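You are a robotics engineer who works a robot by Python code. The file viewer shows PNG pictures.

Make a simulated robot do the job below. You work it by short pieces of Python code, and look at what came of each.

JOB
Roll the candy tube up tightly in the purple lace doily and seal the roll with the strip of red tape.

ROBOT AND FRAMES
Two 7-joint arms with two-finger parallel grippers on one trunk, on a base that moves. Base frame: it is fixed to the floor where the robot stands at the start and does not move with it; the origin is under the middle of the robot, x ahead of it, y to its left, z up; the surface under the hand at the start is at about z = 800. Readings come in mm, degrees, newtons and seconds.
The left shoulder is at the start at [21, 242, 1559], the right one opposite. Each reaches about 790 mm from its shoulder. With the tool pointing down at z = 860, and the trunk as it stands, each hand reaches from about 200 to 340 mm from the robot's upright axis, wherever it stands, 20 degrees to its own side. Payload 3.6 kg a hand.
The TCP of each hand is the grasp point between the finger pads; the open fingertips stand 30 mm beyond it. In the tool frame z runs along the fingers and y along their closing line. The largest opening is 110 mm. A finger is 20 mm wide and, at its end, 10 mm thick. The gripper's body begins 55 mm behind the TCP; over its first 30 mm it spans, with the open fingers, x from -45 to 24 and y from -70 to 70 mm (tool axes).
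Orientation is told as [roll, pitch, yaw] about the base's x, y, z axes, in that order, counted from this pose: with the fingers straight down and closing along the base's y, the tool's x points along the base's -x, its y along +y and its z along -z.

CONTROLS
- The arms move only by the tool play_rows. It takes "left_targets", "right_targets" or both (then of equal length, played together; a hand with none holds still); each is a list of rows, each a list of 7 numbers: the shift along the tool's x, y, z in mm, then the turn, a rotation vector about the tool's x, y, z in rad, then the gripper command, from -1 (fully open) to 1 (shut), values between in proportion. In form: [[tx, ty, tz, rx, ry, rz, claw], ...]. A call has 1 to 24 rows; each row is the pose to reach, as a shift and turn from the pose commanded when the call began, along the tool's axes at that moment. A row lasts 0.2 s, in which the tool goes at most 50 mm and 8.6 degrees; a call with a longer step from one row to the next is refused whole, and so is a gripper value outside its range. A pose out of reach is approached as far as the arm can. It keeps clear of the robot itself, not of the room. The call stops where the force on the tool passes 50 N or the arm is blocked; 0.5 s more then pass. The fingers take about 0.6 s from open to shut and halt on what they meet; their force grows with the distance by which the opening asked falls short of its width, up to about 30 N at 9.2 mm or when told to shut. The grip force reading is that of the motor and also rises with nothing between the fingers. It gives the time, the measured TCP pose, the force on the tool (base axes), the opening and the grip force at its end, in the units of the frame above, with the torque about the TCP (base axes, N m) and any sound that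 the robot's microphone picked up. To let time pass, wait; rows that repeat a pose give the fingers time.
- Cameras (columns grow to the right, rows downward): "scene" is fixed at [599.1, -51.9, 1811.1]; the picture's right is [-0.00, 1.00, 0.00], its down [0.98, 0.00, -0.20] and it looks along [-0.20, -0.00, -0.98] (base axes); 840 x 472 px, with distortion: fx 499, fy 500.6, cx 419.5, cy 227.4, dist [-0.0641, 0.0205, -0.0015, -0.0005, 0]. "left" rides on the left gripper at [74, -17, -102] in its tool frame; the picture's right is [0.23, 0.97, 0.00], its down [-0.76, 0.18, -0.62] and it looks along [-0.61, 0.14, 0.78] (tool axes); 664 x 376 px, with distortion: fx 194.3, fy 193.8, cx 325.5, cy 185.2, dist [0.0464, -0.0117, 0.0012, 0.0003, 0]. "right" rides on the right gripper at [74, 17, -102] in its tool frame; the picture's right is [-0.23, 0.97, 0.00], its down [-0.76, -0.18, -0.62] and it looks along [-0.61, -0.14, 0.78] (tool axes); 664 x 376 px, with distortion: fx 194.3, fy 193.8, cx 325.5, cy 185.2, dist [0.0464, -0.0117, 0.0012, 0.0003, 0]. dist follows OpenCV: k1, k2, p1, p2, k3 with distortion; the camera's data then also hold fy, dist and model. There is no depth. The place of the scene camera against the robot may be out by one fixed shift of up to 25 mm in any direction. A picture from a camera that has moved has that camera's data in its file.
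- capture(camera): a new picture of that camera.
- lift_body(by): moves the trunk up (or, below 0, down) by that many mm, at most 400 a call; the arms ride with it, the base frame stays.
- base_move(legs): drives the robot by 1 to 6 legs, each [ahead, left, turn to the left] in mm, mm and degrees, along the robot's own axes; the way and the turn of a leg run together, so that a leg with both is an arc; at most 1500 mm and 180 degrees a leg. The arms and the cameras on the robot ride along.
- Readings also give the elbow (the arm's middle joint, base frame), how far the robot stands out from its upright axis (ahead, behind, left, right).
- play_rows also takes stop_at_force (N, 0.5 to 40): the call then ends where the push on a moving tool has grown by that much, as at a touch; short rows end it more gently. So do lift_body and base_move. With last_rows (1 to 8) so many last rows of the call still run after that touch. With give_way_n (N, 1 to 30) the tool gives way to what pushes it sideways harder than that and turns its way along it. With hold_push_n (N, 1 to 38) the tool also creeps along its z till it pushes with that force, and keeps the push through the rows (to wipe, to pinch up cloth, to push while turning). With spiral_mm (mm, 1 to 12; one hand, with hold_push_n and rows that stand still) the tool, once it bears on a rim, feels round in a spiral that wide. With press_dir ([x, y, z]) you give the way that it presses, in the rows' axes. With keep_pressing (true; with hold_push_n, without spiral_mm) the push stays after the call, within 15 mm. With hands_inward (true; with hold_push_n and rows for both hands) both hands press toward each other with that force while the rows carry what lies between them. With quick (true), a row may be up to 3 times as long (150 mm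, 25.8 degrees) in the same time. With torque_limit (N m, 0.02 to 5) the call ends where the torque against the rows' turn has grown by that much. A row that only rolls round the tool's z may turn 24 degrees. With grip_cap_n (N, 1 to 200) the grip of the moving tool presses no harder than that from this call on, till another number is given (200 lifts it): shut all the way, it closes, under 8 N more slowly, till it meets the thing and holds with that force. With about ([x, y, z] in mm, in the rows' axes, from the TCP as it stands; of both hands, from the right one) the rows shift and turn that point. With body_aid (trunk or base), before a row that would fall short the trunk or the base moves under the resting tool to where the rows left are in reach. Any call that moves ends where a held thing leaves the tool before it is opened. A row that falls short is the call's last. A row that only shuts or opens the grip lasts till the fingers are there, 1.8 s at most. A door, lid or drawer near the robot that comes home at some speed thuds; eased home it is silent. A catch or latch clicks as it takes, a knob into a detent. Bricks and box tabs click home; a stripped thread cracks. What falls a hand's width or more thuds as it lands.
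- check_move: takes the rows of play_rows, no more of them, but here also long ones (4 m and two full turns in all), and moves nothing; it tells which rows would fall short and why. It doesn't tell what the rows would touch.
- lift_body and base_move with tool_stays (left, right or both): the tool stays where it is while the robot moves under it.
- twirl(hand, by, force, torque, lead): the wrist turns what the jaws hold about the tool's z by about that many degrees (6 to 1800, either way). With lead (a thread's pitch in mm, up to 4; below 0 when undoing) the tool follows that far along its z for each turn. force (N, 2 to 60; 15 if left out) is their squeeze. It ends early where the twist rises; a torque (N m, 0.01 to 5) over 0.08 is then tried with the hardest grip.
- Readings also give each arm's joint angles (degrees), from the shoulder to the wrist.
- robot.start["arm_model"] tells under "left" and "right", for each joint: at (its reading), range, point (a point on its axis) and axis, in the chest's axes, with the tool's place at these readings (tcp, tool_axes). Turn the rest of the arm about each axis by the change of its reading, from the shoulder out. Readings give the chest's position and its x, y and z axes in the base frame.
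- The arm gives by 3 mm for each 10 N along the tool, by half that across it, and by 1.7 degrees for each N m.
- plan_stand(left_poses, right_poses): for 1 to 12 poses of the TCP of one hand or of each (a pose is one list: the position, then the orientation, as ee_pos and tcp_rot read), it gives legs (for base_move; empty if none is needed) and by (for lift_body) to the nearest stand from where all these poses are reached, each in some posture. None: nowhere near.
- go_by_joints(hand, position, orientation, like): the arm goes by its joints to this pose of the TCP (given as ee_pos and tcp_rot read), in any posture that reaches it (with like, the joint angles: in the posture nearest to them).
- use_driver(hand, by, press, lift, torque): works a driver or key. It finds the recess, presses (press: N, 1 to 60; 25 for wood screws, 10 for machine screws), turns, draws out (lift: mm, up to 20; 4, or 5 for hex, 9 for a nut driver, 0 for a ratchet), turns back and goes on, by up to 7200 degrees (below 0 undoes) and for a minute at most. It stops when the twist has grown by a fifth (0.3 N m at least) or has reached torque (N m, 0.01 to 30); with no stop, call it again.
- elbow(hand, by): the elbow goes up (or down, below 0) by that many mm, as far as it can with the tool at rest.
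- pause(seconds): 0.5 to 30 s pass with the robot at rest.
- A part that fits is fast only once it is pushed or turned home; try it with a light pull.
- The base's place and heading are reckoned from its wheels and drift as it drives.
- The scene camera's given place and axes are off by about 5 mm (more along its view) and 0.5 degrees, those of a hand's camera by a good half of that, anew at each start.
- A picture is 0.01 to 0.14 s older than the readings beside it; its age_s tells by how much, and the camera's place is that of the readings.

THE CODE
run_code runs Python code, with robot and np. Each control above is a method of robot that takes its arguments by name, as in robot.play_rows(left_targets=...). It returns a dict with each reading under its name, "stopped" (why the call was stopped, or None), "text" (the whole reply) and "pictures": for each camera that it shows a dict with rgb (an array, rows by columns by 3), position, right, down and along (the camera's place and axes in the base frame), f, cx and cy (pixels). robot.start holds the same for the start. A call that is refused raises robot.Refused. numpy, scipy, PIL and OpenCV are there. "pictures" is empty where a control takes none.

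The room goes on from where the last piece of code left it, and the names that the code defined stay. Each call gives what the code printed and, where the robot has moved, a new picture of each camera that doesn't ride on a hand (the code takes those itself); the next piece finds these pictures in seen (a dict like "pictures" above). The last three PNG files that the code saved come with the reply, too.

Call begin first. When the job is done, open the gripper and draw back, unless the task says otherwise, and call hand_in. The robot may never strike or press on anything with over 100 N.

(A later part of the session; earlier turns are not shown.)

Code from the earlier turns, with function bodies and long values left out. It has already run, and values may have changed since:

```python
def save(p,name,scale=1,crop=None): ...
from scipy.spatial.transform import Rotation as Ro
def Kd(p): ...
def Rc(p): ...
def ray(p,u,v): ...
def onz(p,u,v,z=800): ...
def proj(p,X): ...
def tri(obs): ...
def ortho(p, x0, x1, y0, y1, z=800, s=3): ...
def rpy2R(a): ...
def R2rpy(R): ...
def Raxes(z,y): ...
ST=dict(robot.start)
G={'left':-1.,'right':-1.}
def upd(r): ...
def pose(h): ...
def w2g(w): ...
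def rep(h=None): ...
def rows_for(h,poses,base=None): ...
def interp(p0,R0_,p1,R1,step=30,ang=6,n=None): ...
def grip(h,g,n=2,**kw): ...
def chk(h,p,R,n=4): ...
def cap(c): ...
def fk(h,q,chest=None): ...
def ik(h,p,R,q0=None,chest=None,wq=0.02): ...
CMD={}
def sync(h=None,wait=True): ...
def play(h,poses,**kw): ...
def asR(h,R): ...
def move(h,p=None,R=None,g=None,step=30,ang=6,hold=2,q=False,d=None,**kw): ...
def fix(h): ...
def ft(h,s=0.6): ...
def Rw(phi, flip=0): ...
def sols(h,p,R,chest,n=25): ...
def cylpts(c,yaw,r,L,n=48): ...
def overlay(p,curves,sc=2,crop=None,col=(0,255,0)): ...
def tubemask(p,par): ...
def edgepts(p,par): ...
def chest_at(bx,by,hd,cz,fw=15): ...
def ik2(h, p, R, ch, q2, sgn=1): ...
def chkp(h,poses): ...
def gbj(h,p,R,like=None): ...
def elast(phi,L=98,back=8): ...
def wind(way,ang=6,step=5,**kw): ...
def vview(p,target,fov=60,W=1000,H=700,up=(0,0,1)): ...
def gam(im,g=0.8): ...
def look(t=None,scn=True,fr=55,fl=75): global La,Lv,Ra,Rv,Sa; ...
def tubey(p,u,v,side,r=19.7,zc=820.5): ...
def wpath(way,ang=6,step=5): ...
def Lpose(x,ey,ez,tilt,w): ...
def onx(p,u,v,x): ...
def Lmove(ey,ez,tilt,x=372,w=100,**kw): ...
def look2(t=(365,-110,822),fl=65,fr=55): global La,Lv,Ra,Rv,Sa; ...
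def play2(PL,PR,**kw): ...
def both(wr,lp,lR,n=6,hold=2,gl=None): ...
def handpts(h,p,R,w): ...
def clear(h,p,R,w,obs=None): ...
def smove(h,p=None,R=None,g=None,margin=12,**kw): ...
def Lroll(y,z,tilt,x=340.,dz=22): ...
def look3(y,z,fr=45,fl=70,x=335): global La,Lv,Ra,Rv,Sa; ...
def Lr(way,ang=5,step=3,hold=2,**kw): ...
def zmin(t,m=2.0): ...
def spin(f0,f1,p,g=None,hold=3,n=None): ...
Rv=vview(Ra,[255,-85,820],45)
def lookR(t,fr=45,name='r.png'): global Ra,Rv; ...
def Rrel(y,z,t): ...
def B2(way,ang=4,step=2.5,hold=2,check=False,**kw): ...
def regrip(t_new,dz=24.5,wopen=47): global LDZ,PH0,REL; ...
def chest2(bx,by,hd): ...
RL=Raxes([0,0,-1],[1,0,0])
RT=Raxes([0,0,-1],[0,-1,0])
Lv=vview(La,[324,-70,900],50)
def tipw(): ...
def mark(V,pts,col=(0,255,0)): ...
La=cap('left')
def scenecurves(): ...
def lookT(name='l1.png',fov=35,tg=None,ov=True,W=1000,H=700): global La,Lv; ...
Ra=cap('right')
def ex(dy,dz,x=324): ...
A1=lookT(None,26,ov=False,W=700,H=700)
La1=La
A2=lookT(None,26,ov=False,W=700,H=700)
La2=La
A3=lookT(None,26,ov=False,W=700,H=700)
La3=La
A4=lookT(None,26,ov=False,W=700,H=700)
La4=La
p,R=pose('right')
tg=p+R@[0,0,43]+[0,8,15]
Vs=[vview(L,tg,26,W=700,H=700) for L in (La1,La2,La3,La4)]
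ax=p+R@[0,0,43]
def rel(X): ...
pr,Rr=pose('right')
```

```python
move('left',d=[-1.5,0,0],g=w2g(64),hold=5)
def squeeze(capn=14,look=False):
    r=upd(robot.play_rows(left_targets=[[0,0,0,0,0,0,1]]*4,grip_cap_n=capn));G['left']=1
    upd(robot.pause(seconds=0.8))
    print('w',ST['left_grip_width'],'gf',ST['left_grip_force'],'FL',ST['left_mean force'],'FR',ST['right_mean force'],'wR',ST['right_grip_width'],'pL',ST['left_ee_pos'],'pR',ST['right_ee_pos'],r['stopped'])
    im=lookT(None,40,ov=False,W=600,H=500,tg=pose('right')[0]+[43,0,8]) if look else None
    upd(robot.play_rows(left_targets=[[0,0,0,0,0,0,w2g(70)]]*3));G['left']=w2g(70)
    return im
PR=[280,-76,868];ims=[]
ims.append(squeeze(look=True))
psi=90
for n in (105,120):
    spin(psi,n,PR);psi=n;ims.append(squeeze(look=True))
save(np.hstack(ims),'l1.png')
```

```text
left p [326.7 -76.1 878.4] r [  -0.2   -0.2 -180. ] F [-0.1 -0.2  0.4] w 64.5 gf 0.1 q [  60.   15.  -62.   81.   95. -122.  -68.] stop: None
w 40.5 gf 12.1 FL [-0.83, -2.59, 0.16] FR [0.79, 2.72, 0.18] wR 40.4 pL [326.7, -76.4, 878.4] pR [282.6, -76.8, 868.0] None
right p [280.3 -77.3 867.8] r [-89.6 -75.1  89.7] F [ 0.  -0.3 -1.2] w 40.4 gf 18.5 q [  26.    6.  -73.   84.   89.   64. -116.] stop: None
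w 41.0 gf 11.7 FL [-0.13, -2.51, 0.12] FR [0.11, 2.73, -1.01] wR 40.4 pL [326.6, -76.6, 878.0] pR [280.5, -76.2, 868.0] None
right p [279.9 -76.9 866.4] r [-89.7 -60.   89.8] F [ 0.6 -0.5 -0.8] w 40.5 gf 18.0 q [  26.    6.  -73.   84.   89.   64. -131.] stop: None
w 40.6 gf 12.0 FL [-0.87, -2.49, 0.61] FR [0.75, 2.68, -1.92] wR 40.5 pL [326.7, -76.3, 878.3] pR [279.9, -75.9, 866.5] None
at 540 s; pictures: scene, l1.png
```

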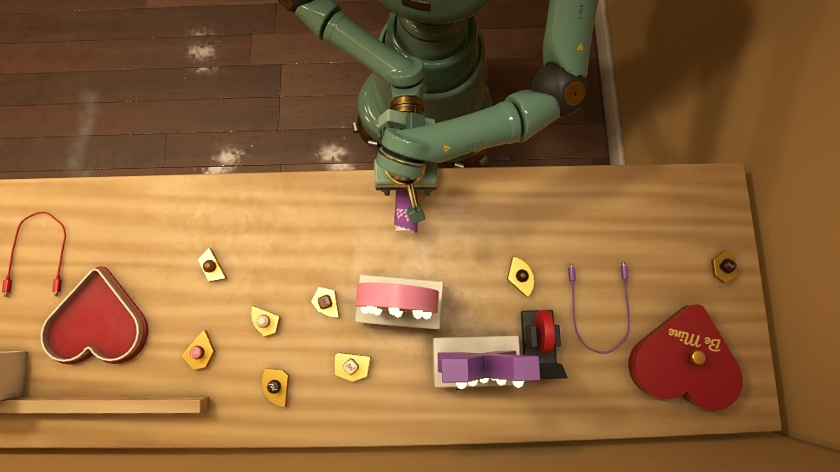

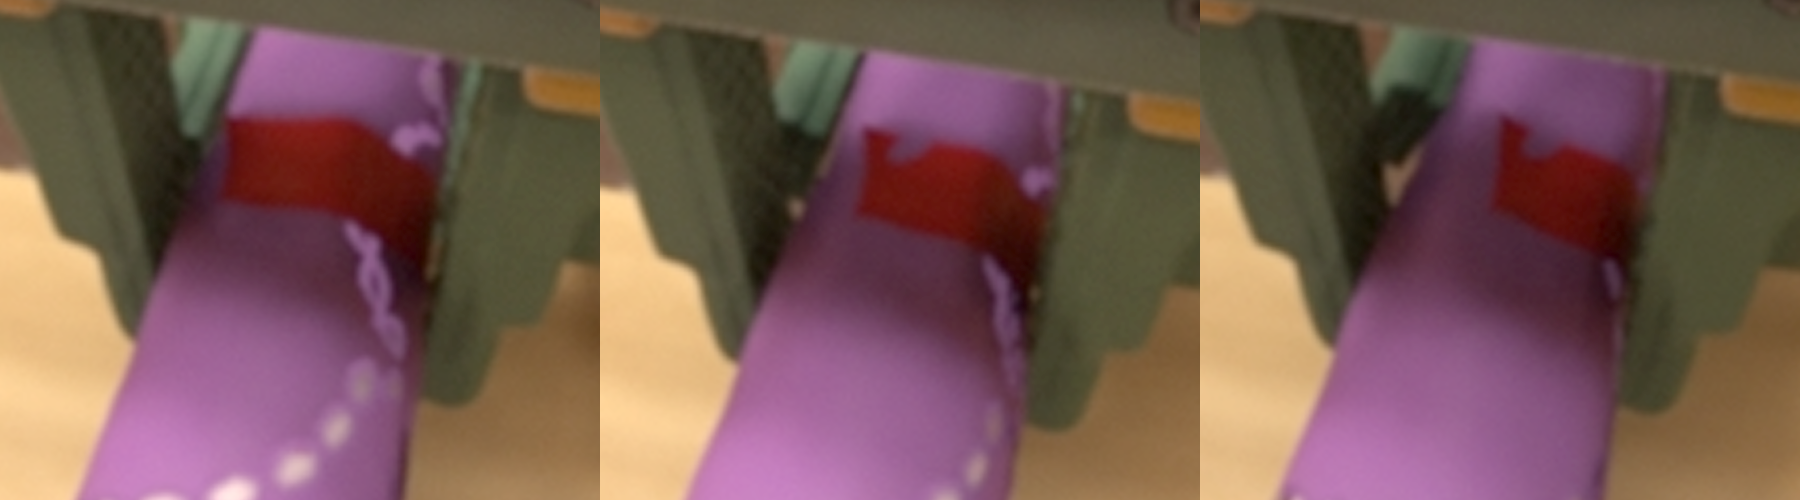

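```python
ims=[]
for n in (135,150,165):
    spin(psi,n,PR);psi=n;ims.append(squeeze(look=True))
save(np.hstack(ims),'l1.png')
grip('left',w2g(95),3)
spin(psi,90,PR);psi=90
lookT('l2.png',40,ov=False)
```

```text
right p [279.7 -76.8 867.6] r [-89.8 -45.1  89.9] F [ 0.4 -0.6 -2. ] w 40.9 gf 18.7 q [  26.    6.  -73.   84.   89.   64. -146.] stop: None
w 41.1 gf 11.5 FL [0.11, -2.83, 0.47] FR [-0.19, 3.07, -2.17] wR 40.9 pL [326.6, -77.1, 877.8] pR [279.4, -75.2, 866.7] None
right p [279.5 -77.1 867.6] r [-89.7 -30.1  90. ] F [-1.2  0.9 -1.3] w 40.2 gf 18.2 q [  25.    6.  -72.   85.   89.   64. -161.] stop: None
w 41.0 gf 11.9 FL [0.04, -2.91, 0.34] FR [0.06, 3.07, -1.75] wR 40.2 pL [325.7, -76.2, 880.1] pR [279.8, -75.8, 869.1] None
right p [279.3 -75.6 868.7] r [-90. -15.  90.] F [ 0.3  0.3 -2.6] w 40.2 gf 18.9 q [   9.   -2.  -50.   85.   77.   41. -172.] stop: None
w 40.7 gf 11.9 FL [1.05, -2.82, 0.05] FR [-0.84, 2.77, -1.3] wR 40.2 pL [325.5, -76.3, 879.6] pR [279.0, -76.6, 866.9] None
left p [326.9 -74.8 878.5] r [   0.1    0.  -179.8] F [ 0.3  0.  -0.4] w 94.8 gf 0.0 q [  61.   15.  -62.   81.   94. -122.  -68.] stop: None
right p [279.9 -77.5 868.5] r [-22.1 -90.1  21.9] F [-0.8  0.9 -1.2] w 40.5 gf 18.4 q [ 14.   1. -56.  85.  81.  47. -99.] stop: None
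at 560 s; pictures: scene, l1.png, l2.png
```

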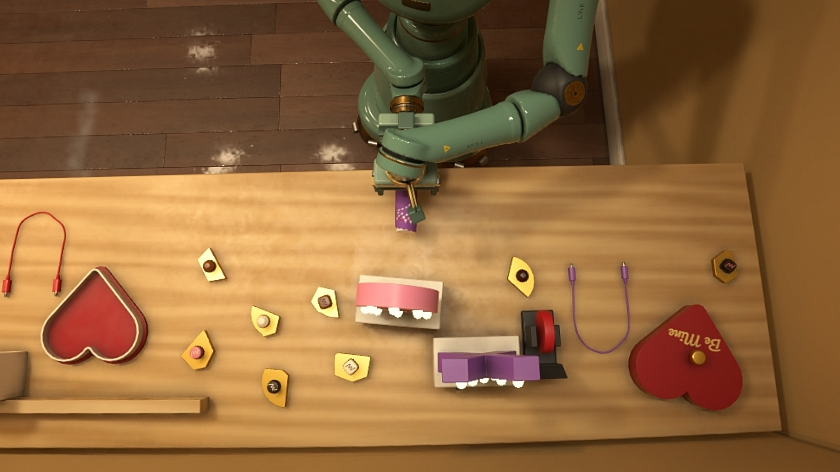

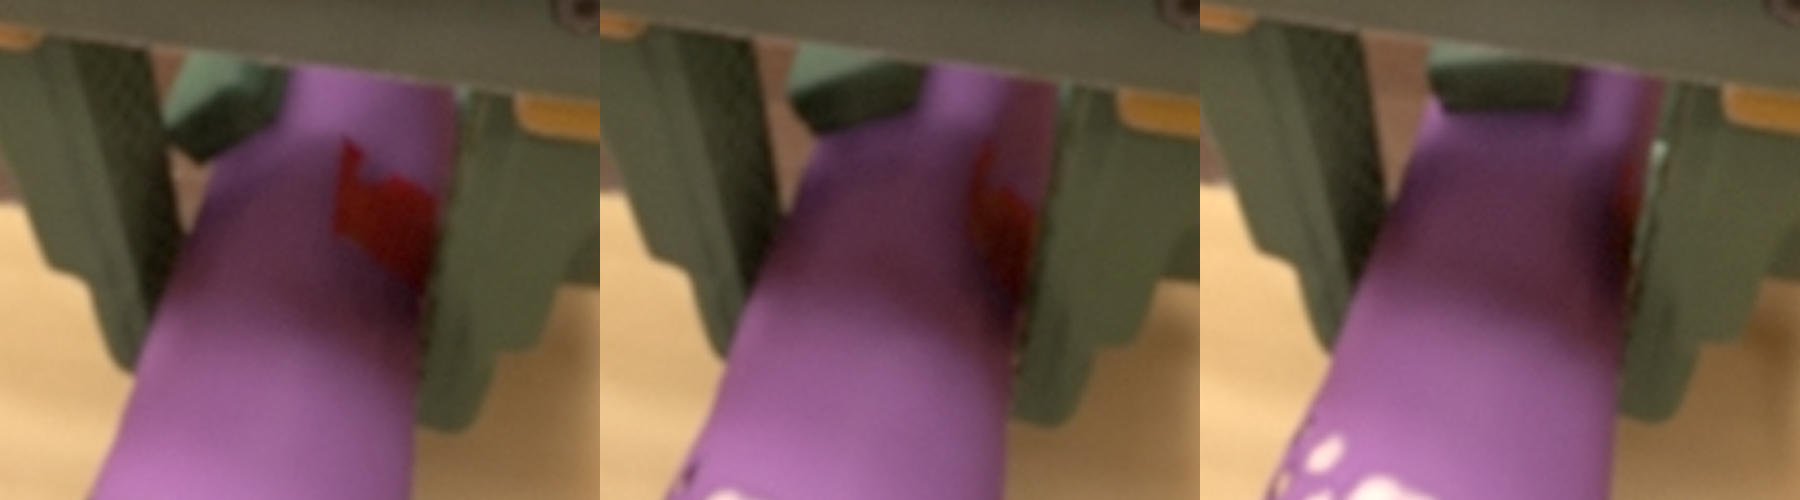

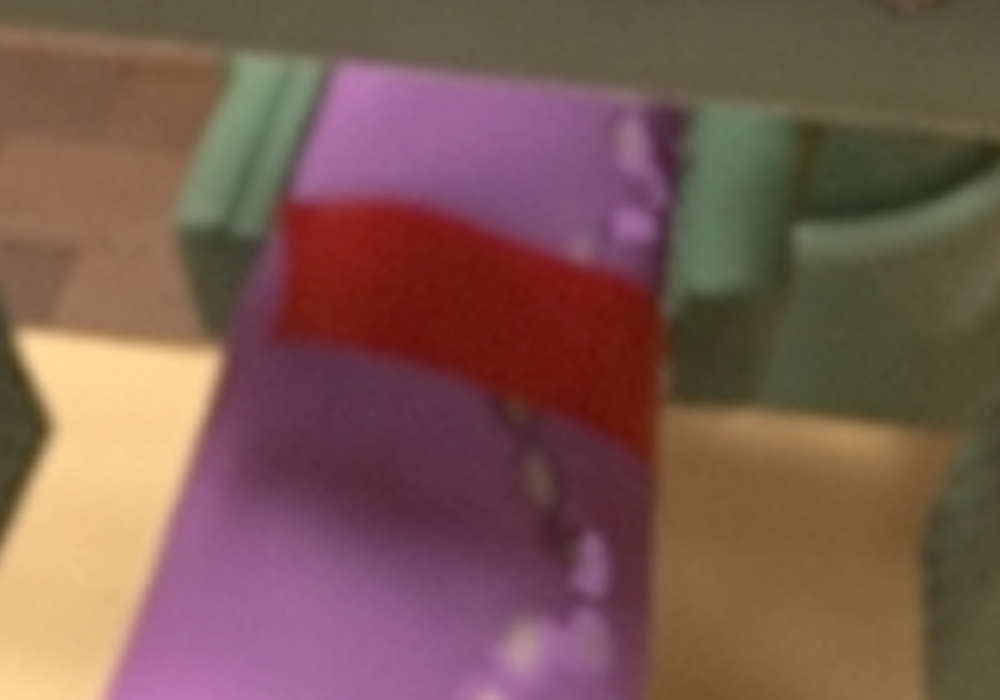

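```python
ims=[]
move('left',d=[0,-0.5,0],hold=1,q=True)
for n in (-2,12,26):
    spin(psi,n,PR);psi=n;grip('left',w2g(64),2);ims.append(squeeze(look=True))
save(np.hstack(ims),'l1.png')
grip('left',w2g(100),3)
spin(psi,90,PR);psi=90
lookT('l2.png',40,ov=False)
```

```text
right p [281.4 -76.2 868. ] r [ 89.9   1.9 -90.2] F [-0.4  0.8 -0.7] w 40.4 gf 18.3 q [ 17.   2. -61.  84.  84.  52.  -8.] stop: None
left p [327.3 -76.4 878.7] r [   0.1    0.1 -179.8] F [-0.4  0.1  0.6] w 65.5 gf 0.1 q [  60.   15.  -61.   81.   94. -123.  -68.] stop: None
w 40.8 gf 14.1 FL [-0.17, 1.63, -0.02] FR [0.36, -1.63, -0.75] wR 40.4 pL [327.7, -75.1, 878.3] pR [281.6, -76.4, 868.1] None
right p [281.7 -76.5 868. ] r [ 90.  -11.7 -90.1] F [-0.2 -0.3 -1.6] w 40.7 gf 18.1 q [ 16.   2. -60.  84.  83.  51. -21.] stop: None
left p [326.1 -75.8 878.3] r [  -0.2    0.1 -179.9] F [0.1 0.5 0. ] w 64.2 gf 0.0 q [  60.   15.  -61.   81.   94. -123.  -68.] stop: None
w 40.9 gf 11.8 FL [-1.24, 0.78, 0.15] FR [1.39, -1.09, -0.43] wR 40.2 pL [326.4, -75.3, 878.8] pR [281.6, -76.6, 868.3] None
right p [280.2 -77.6 867.7] r [ 90. -26. -90.] F [ 0.4 -0.1 -0.6] w 40.2 gf 17.9 q [ 16.   2. -60.  85.  83.  51. -36.] stop: None
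left p [326.3 -75.4 879.1] r [ -0.2   0.3 180.1] F [0.1 0.1 0.8] w 64.0 gf 0.0 q [  60.   15.  -61.   81.   94. -123.  -68.] stop: None
w 41.4 gf 12.0 FL [0.76, 1.57, 0.8] FR [-0.88, -1.31, -1.85] wR 40.2 pL [326.2, -76.1, 878.3] pR [280.0, -77.8, 867.5] None
left p [326.2 -76.5 878.5] r [  -0.3    0.1 -179.9] F [ 0.1  0.1 -0.3] w 100.1 gf 0.0 q [  60.   15.  -61.   81.   94. -123.  -68.] stop: None
right p [280.3 -77.  868.3] r [ 55.8 -89.8 -55.6] F [-0.3  0.4 -1.3] w 40.2 gf 17.8 q [ 13.   1. -56.  85.  81.  47. -99.] stop: None
at 587 s; pictures: scene, l1.png, l2.png
```

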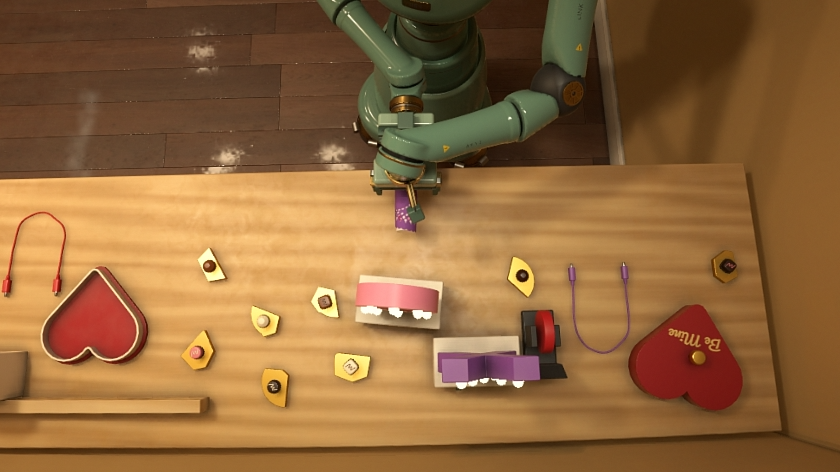

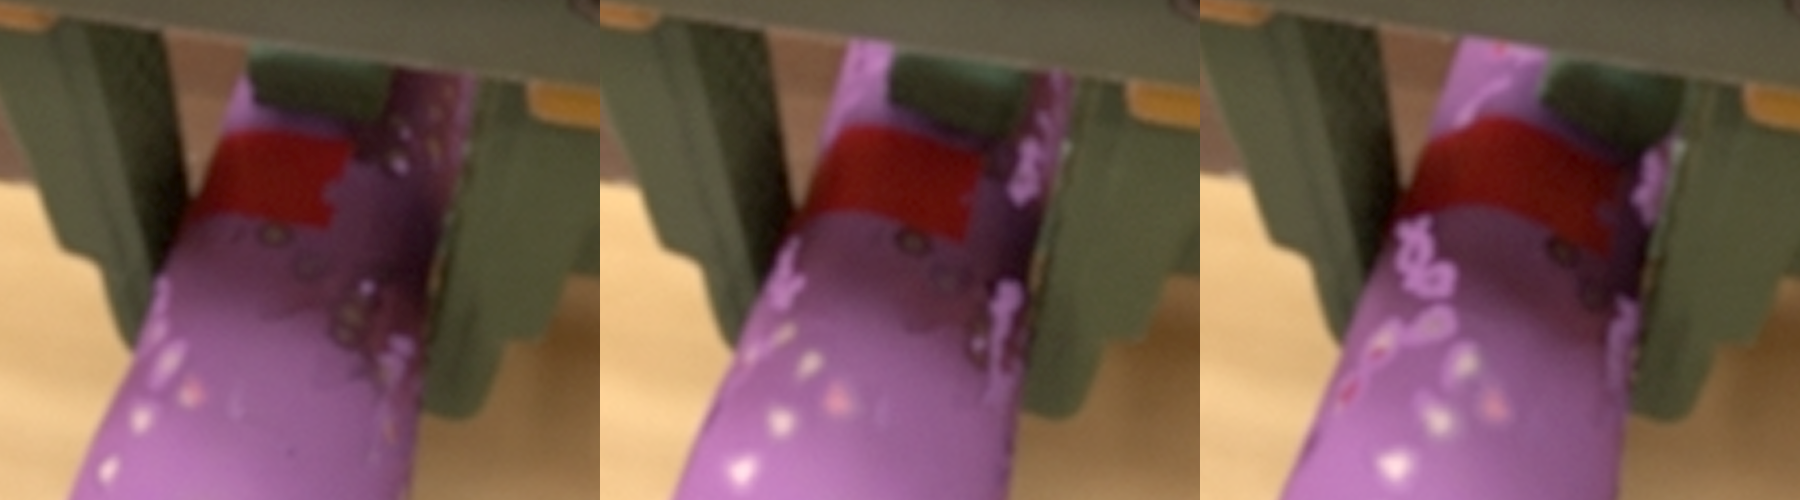

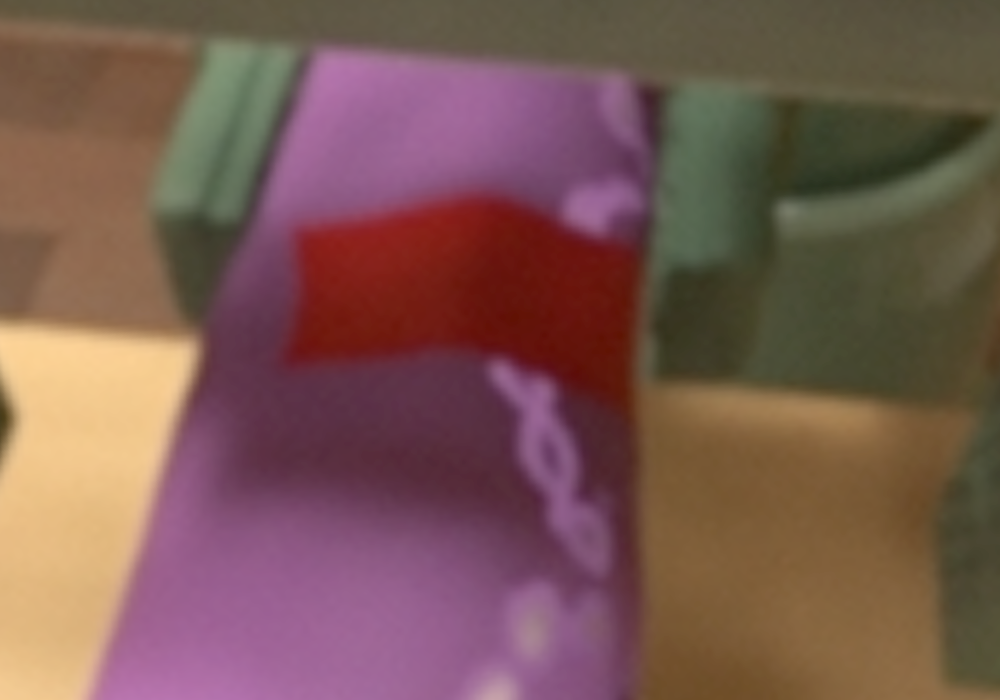

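```python
move('left',[327,-76,950],RT,g=-1,step=15,hold=1,q=True);smove('left',[385,10,975],RT,step=20,hold=2)
A=[];B=[]
for n in (160,100,40,-20,-80,-140):
    spin(psi,n,[280,-76,885]);psi=n
    Sa=cap('scene');A.append(ortho(Sa,225,440,-116,-36,z=895,s=3.5))
    La=cap('left');B.append(gam(vview(La,[345,-76,885],32,W=300,H=750,up=(-1,0,0))['rgb']) if False else gam(vview(La,[345,-76,885],20,W=300,H=750,up=(-1,0,0))['rgb']))
save(np.hstack([np.array(a) for a in A]),'a.png');save(np.hstack(B),'l1.png')
```

```text
left p [385.6  11.3 972.9] r [  -0.3    0.  -179.9] F [-0.9 -0.3  0. ] w 110.2 gf 0.1 q [  70.   27.  -57.   84.  113. -134.  -68.] stop: None
right p [279.8 -77.1 883.8] r [-89.9 -20.   90. ] F [ 0.4  0.  -0.3] w 40.6 gf 18.0 q [   8.   -3.  -49.   88.   81.   39. -172.] stop: None
right p [280.2 -77.  885.2] r [-88.6 -79.8  88.6] F [ 0.1 -0.1 -1. ] w 40.4 gf 18.2 q [  10.   -1.  -52.   88.   83.   43. -114.] stop: None
right p [280.2 -76.8 885.4] r [ 89.9 -39.9 -89.9] F [ 0.7  0.3 -1.3] w 40.6 gf 19.1 q [ 13.   0. -55.  88.  85.  47. -54.] stop: None
right p [280.1 -76.7 884.8] r [ 89.8  19.7 -90.2] F [-0.6  0.  -1.9] w 40.7 gf 18.7 q [ 14.   1. -57.  88.  86.  49.   5.] stop: None
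right p [280.9 -76.4 885.1] r [ 89.5  79.9 -90.5] F [ 0.2  0.  -0.9] w 40.4 gf 18.0 q [ 16.   2. -59.  88.  86.  51.  65.] stop: None
right p [278.8 -76.5 883.4] r [-89.8  40.1  90.2] F [-0.8  0.7 -0.9] w 40.3 gf 18.4 q [ 17.   3. -61.  88.  87.  53. 125.] stop: None
at 605 s; pictures: scene, a.png, l1.png
```

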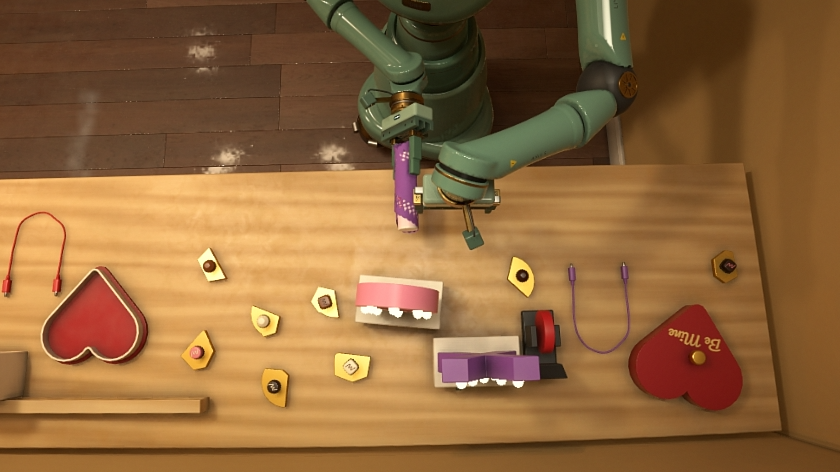

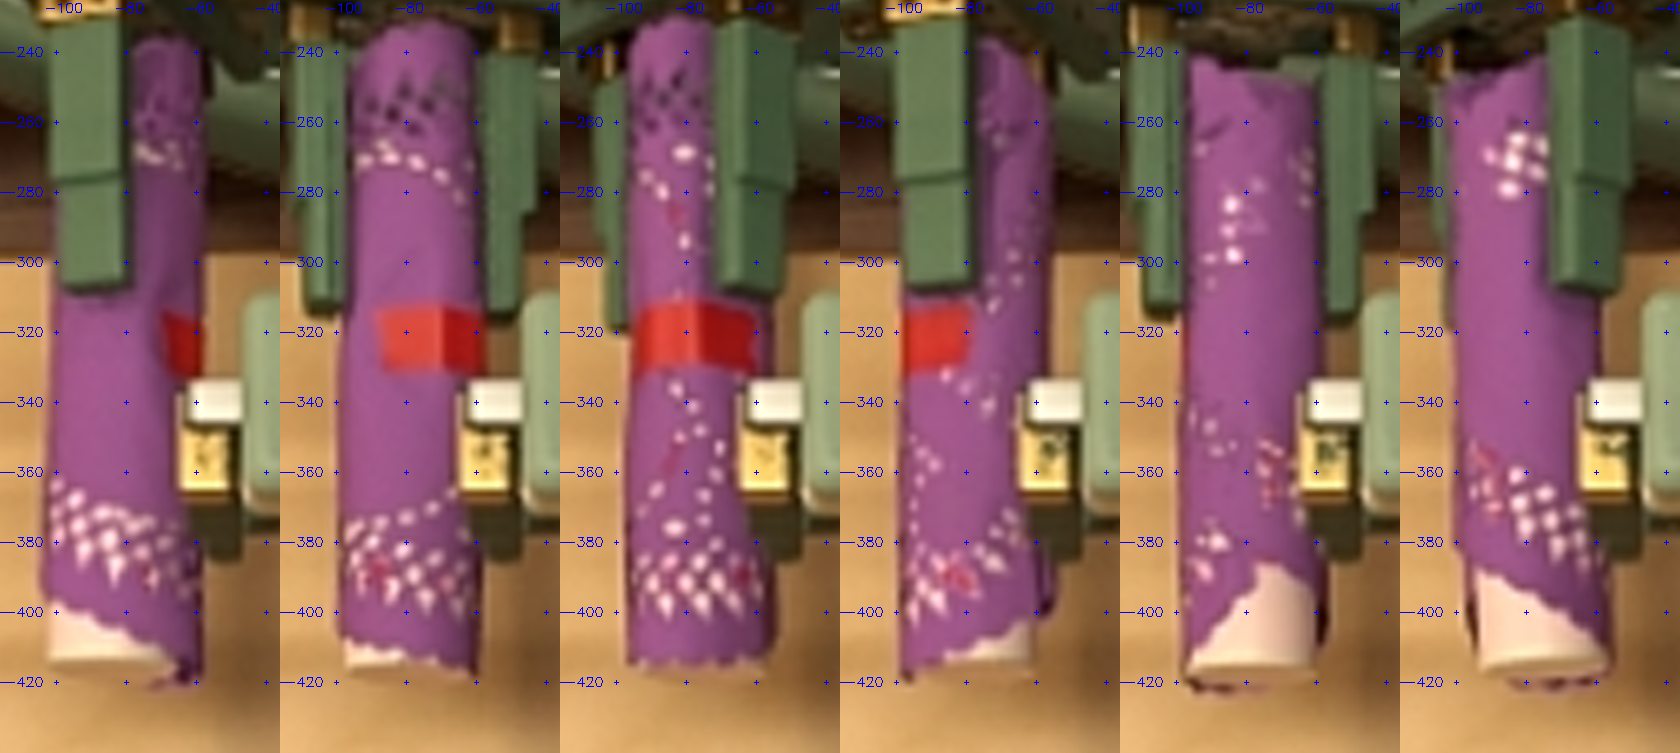

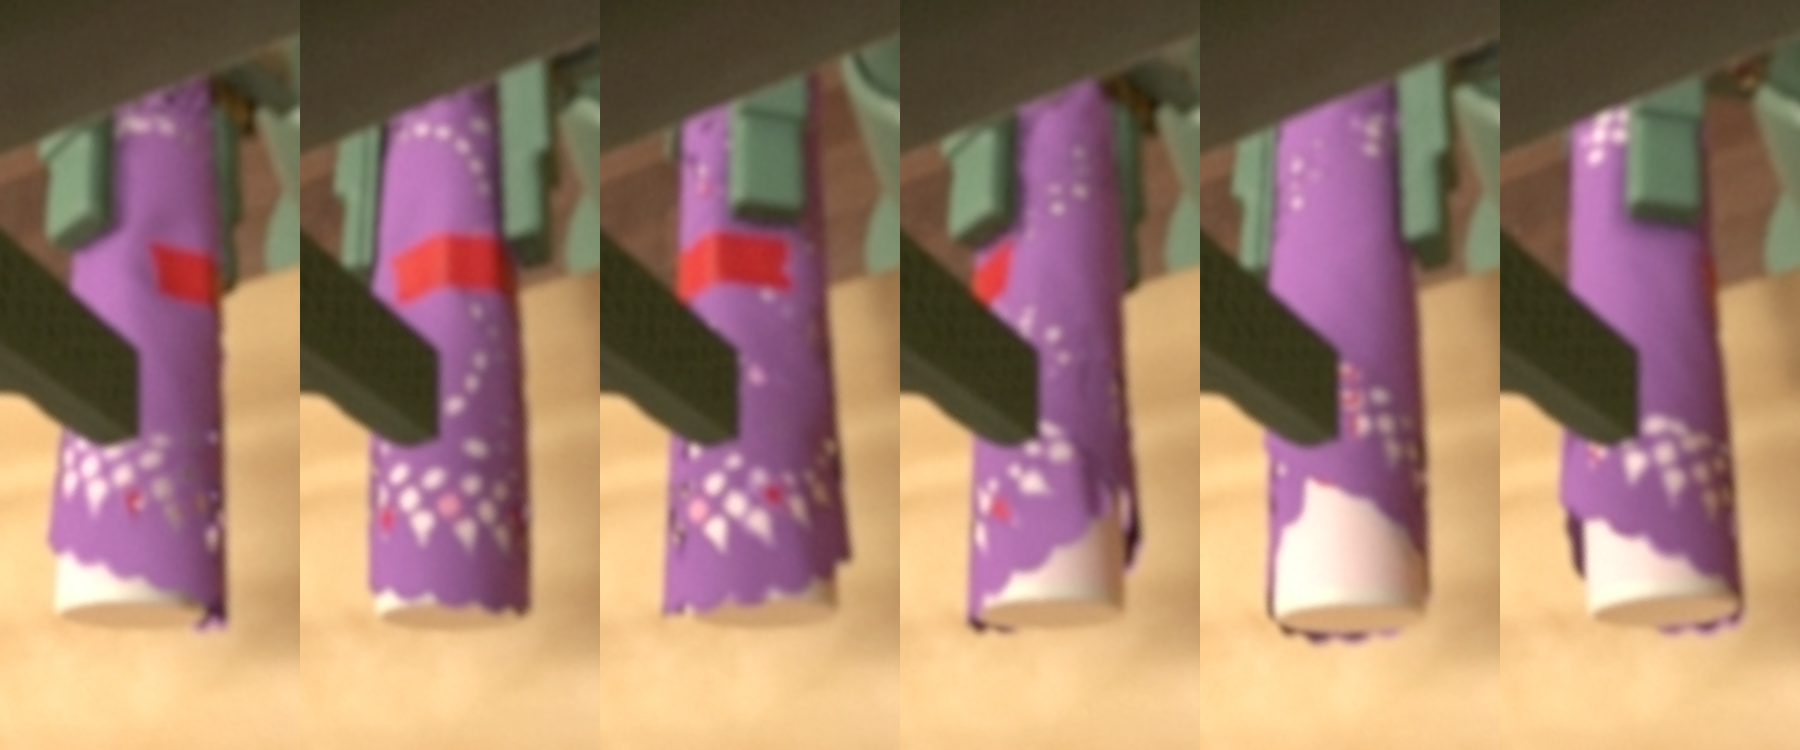

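```python
spin(psi,-92,[280,-76,875]);psi=-92
move('right',[280,-76,829],step=12,hold=3);ft('right')
for z in (826,824.5,823,822,821):
    move('right',[280,-76,z],hold=2,q=True);F,T=ft('right');print(ST['right_mean force'])
    if ST['right_mean force'][2]>-0.4: break
smove('left',[430,-76+30,930],RT,g=w2g(50),step=20,hold=4)
La=cap('left');Lv=vview(La,[400,-76,835],40);save(gam(Lv['rgb']),'l1.png')
Ra=cap('right');save(gam(vview(Ra,[300,-76,830],70)['rgb']),'r.png')
```

```text
right p [280.5 -76.  874.2] r [-87.   87.6  93. ] F [ 0.2 -1.4 -1.9] w 40.6 gf 18.4 q [ 16.   2. -59.  86.  84.  50.  81.] stop: None
right p [279.3 -76.9 829.7] r [-95.8  88.1  84.3] F [1.2 0.1 0. ] w 40.6 gf 17.9 q [ 18.   1. -62.  75.  75.  53.  93.] stop: None
right p [279.3 -76.9 829.6] r [-96.   88.1  84. ] F [ 1.6 -0.6  1.4] T [0.0, 0.04, 0.04] w 40.6
right p [279.1 -78.2 827.6] r [-90.9  88.1  89. ] F [-0.8  0.1 -2.3] T [0.02, 0.09, -0.02] w 40.6
[-0.2, 0.05, -1.85]
right p [279.1 -78.  827. ] r [-102.3   88.3   77.7] F [-0.8 -0.2  2.7] T [-0.04, -0.08, 0.01] w 40.6
[-1.89, -0.61, 3.07]
Traceback (most recent call last):
  File "code113", line 6, in <module>
    smove('left',[430,-76+30,930],RT,g=w2g(50),step=20,hold=4)
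    ~~~~~^^^^^^^^^^^^^^^^^^^^^^^^^^^^^^^^^^^^^^^^^^^^^^^^^^^^^
  File "code51", line 30, in smove
    if c[0]<margin: raise RuntimeError(f'too close {c}')
                    ^^^^^^^^^^^^^^^^^^^^^^^^^^^^^^^^^^^^
RuntimeError: too close (0, 'O')
at 612 s; pictures: scene
```

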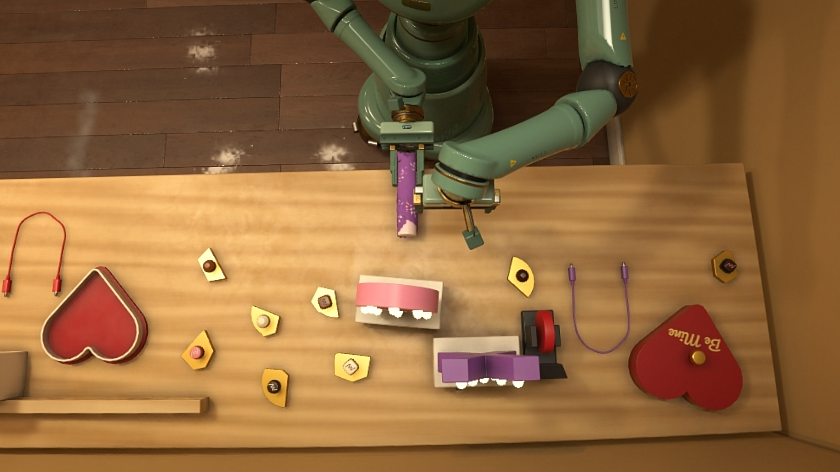

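```python
R0=rpy2R([0,0,0])
smove('left',[370,20,975],RL,step=20,ang=8,hold=0,q=True);smove('left',[385,10,975],R0,step=20,ang=8,hold=1,g=w2g(50))
print(clear('left',[432,-47,852],R0,50))
smove('left',[415,-47,925],R0,step=20,hold=4)
La=cap('left');Lv=vview(La,[380,-76,835],45,up=(-1,0,0));save(gam(Lv['rgb']),'l1.png')
Ra=cap('right');save(gam(vview(Ra,[300,-76,830],70)['rgb']),'r.png');ft('right')
```

```text
left p [386.9  10.5 975.5] r [-0.1 -0.2  0.4] F [ 0.1 -1.3  0.6] w 50.0 gf 0.1 q [  87.   32.  -84.   84.  116. -109.  102.] stop: None
(26, 'O')
left p [415.  -47.1 923.9] r [ 0.1 -0.3  0.3] F [ 0.4 -0.4 -0.3] w 50.0 gf 0.0 q [  82.   18.  -83.   63.  108. -103.   92.] stop: None
right p [279.1 -78.  826.9] r [-102.   88.   78.] F [-1.  -1.   3.5] T [-0.07, -0.02, -0.02] w 40.6
at 620 s; pictures: scene, l1.png, r.png
```

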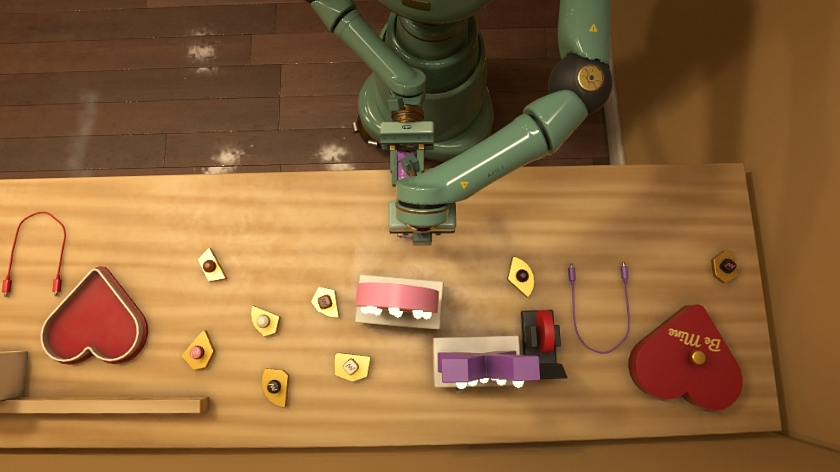

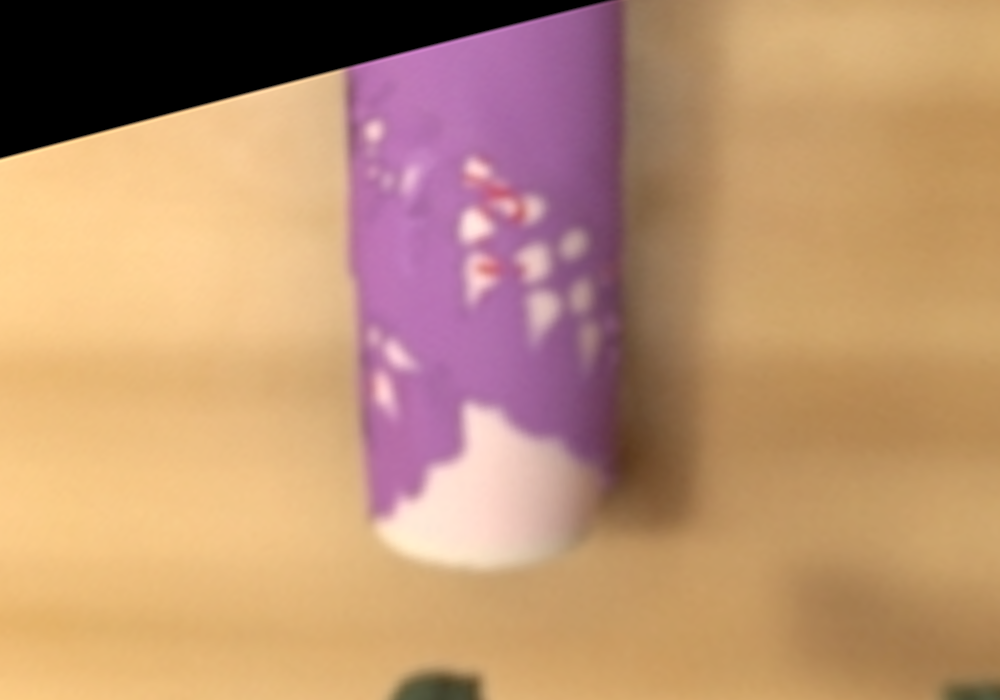

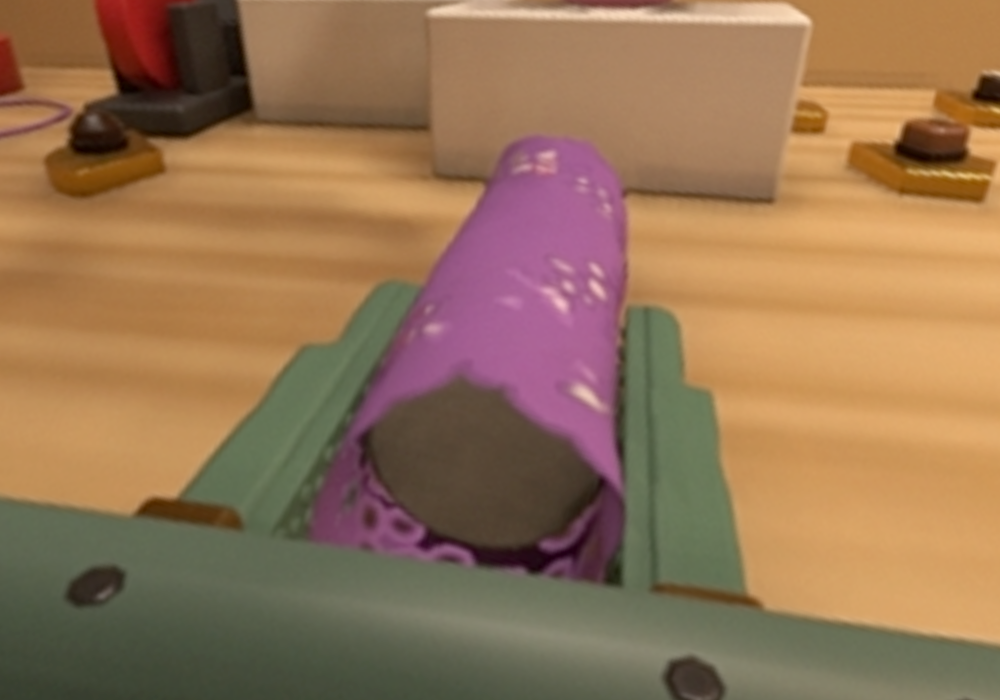

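```python
move('right',d=[0,0,1],hold=2,q=True)
p,R=CMD['right']
play('right',[(p,R,w2g(w)) for w in (38,41,44,47,50,50,50)]);ft('right',1.5)
def lookLR(nl='l1.png',nr='r.png'):
    global La,Lv,Ra,Rv
    La=cap('left');Lv=vview(La,[395,-76,835],45,up=(-1,0,0),W=700,H=700)
    Ra=cap('right');Rv=vview(Ra,[290,-76,830],60,W=900,H=700)
    im=np.hstack([gam(Lv['rgb']),gam(Rv['rgb'])])
    if nl: save(im,nl)
    return im
lookLR();
```

```text
right p [281.3 -76.6 826.1] r [-92.7  88.1  87.4] F [-0.7 -0.1 -0.8] T [0.02, 0.02, 0.0] w 50.2
at 624 s; pictures: scene, l1.png
```

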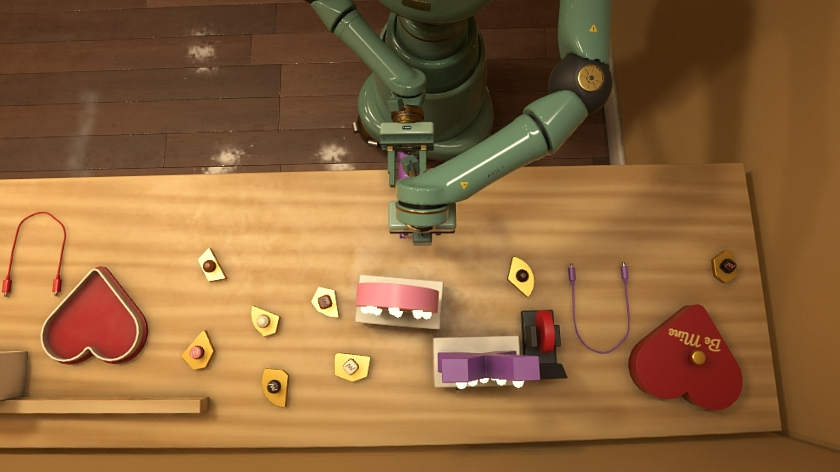

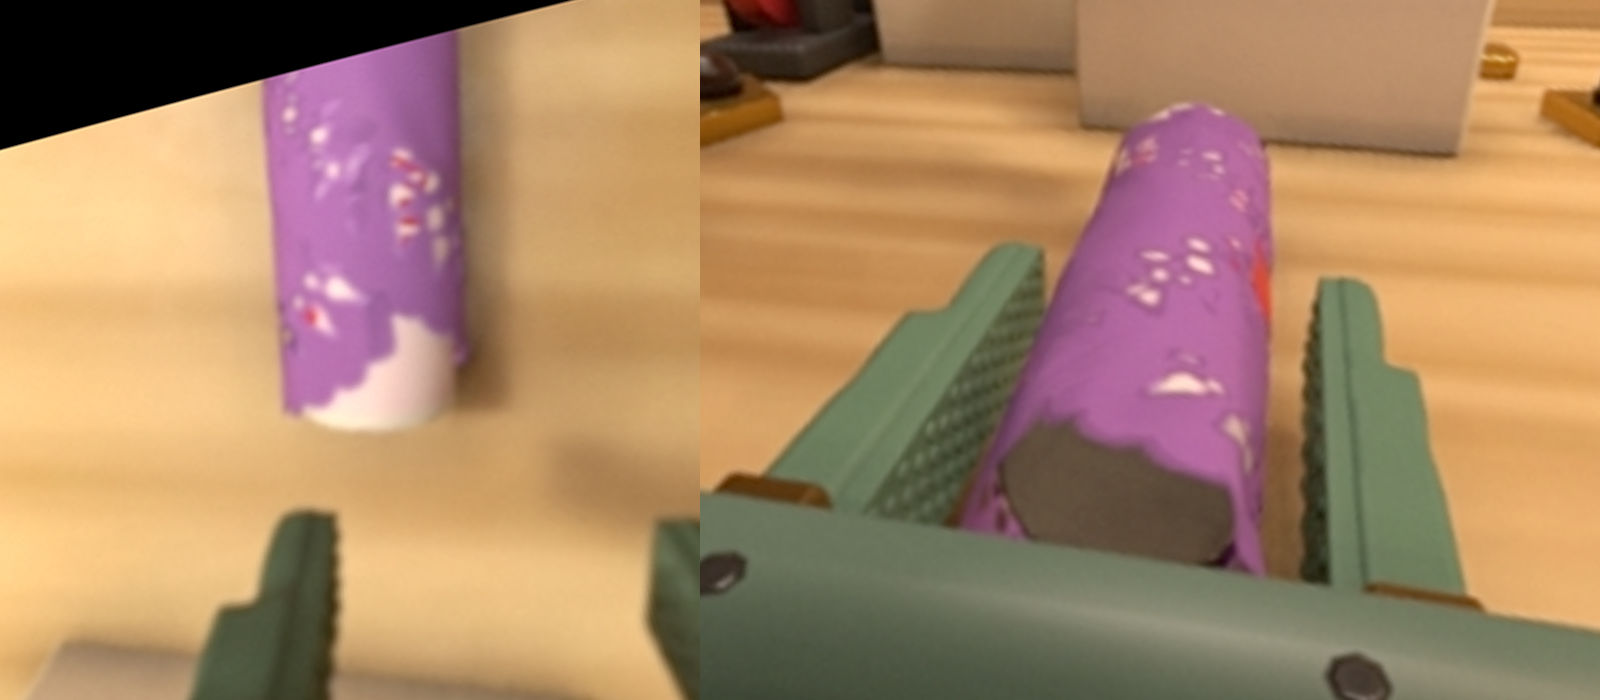

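```python
spin(-92,-79,[280,-74,824],g=w2g(54))
grip('right',1,4,grip_cap_n=7);ft('right')
spin(-79,-103,[280,-82,824]);psi=-103;ft('right');print(ST['right_mean force'])
smove('left',[425,-52,900],R0,step=15,hold=4)
lookLR();
```

```text
right p [280.4 -75.2 824.8] r [ 89.9  78.8 -90. ] F [0.7 0.4 0. ] w 54.0 gf 0.0 q [ 18.   1. -63.  74.  74.  53.  81.] stop: None
right p [279.6 -75.  823.7] r [ 89.3  78.9 -90.5] F [ 0.9  0.8 -0.4] w 41.1 gf 6.3 q [ 18.   1. -62.  74.  74.  53.  81.] stop: None
right p [279.6 -75.  823.7] r [ 89.3  78.9 -90.5] F [-0.4  0.2 -0.4] T [-0.01, 0.0, -0.01] w 41.1
right p [280.8 -82.2 823.7] r [-89.5  77.1  90.6] F [-0.1 -0.5  0.5] w 41.4 gf 6.6 q [ 19.   2. -64.  74.  76.  54. 105.] stop: None
right p [280.8 -82.2 823.7] r [-89.5  77.1  90.6] F [0.2 0.  1.2] T [0.02, -0.02, -0.02] w 41.4
[-0.69, 0.43, 0.55]
left p [426.3 -52.2 896.5] r [ 0.1 -0.2  0.3] F [-0.3 -0.5 -0.2] w 50.0 gf 0.0 q [  80.   14.  -82.   55.  105. -100.   87.] stop: None
at 631 s; pictures: scene, l1.png
```

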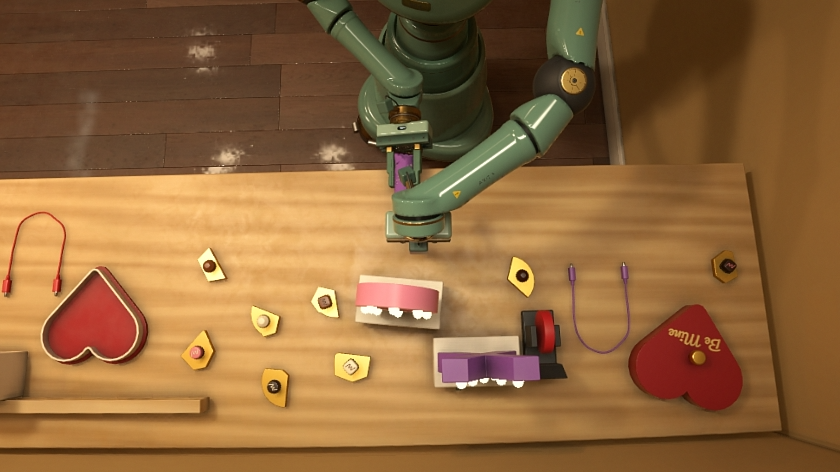

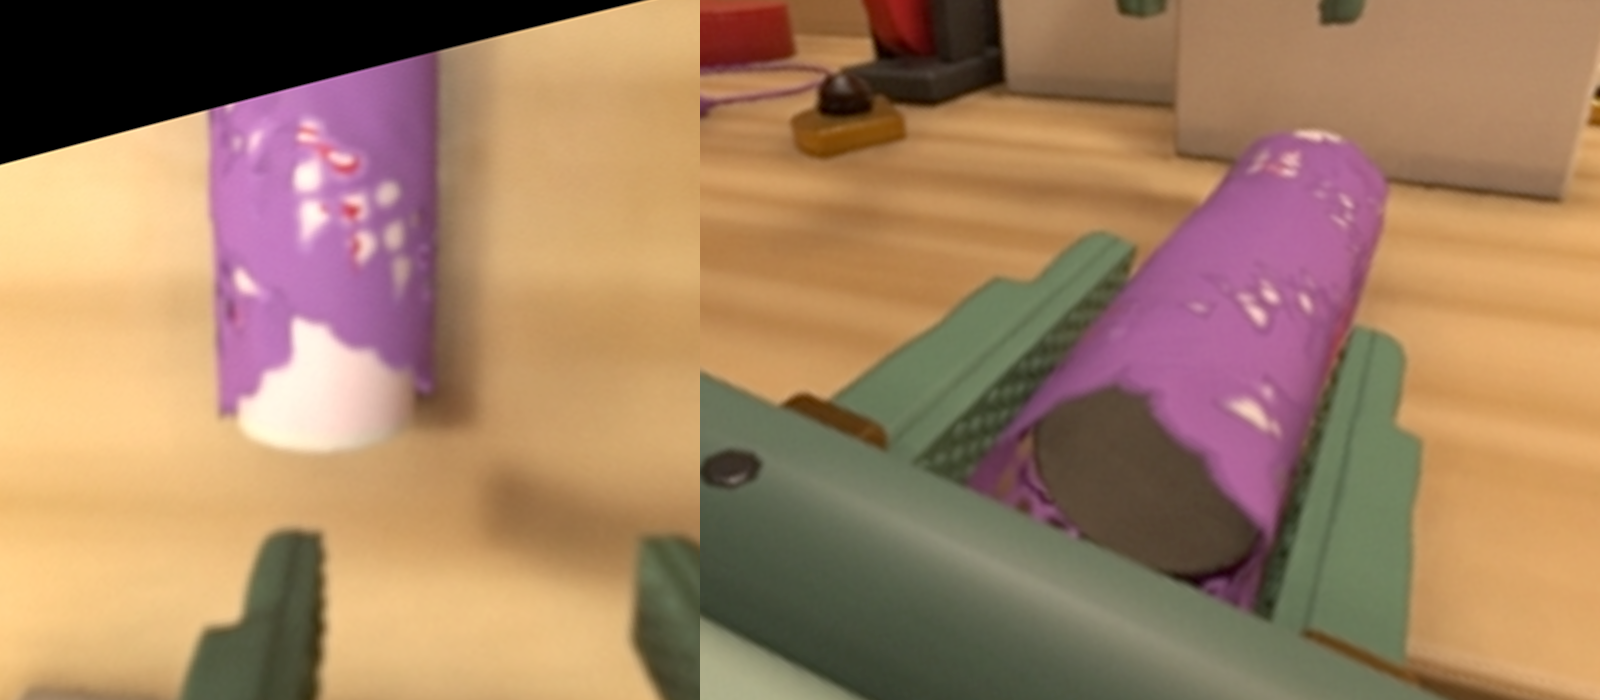

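```python
for nm,(u,v,z) in dict(end=(325,452,841),apex=(300,320,842),l=(290,362,841),r=(378,350,839),eL=(238,425,823),eR=(413,425,823),dL=(212,250,823),dR=(436,250,823)).items(): print(nm,onz(Lv,u,v,z).round(1))
print('near apex',onz(Rv,1120-700,388,843).round(1),'tube bottom',onz(Rv,1195-700,578,804).round(1))
smove('left',[432,-51,885],R0,step=10,hold=1,q=True)
smove('left',[432,-51,853],R0,step=8,hold=3,stop_at_force=3)
lookLR();
```

```text
end [414.5 -80.7 841. ]
apex [387.4 -85.2 842. ]
l [396.  -87.4 841. ]
r [393.9 -70.4 839. ]
eL [ 415.5 -101.3  823. ]
eR [414.9 -62.7 823. ]
dL [ 376.7 -105.5  823. ]
dR [376.5 -58.6 823. ]
near apex [256.5 -83.9 843. ] tube bottom [266.8 -91.7 804. ]
left p [434.  -50.5 852.8] r [ 0.1 -0.1  0.3] F [-0.3 -0.8  0.5] w 50.0 gf 0.1 q [ 76.  10. -82.  45. 100. -94.  79.] stop: None
at 634 s; pictures: scene, l1.png
```

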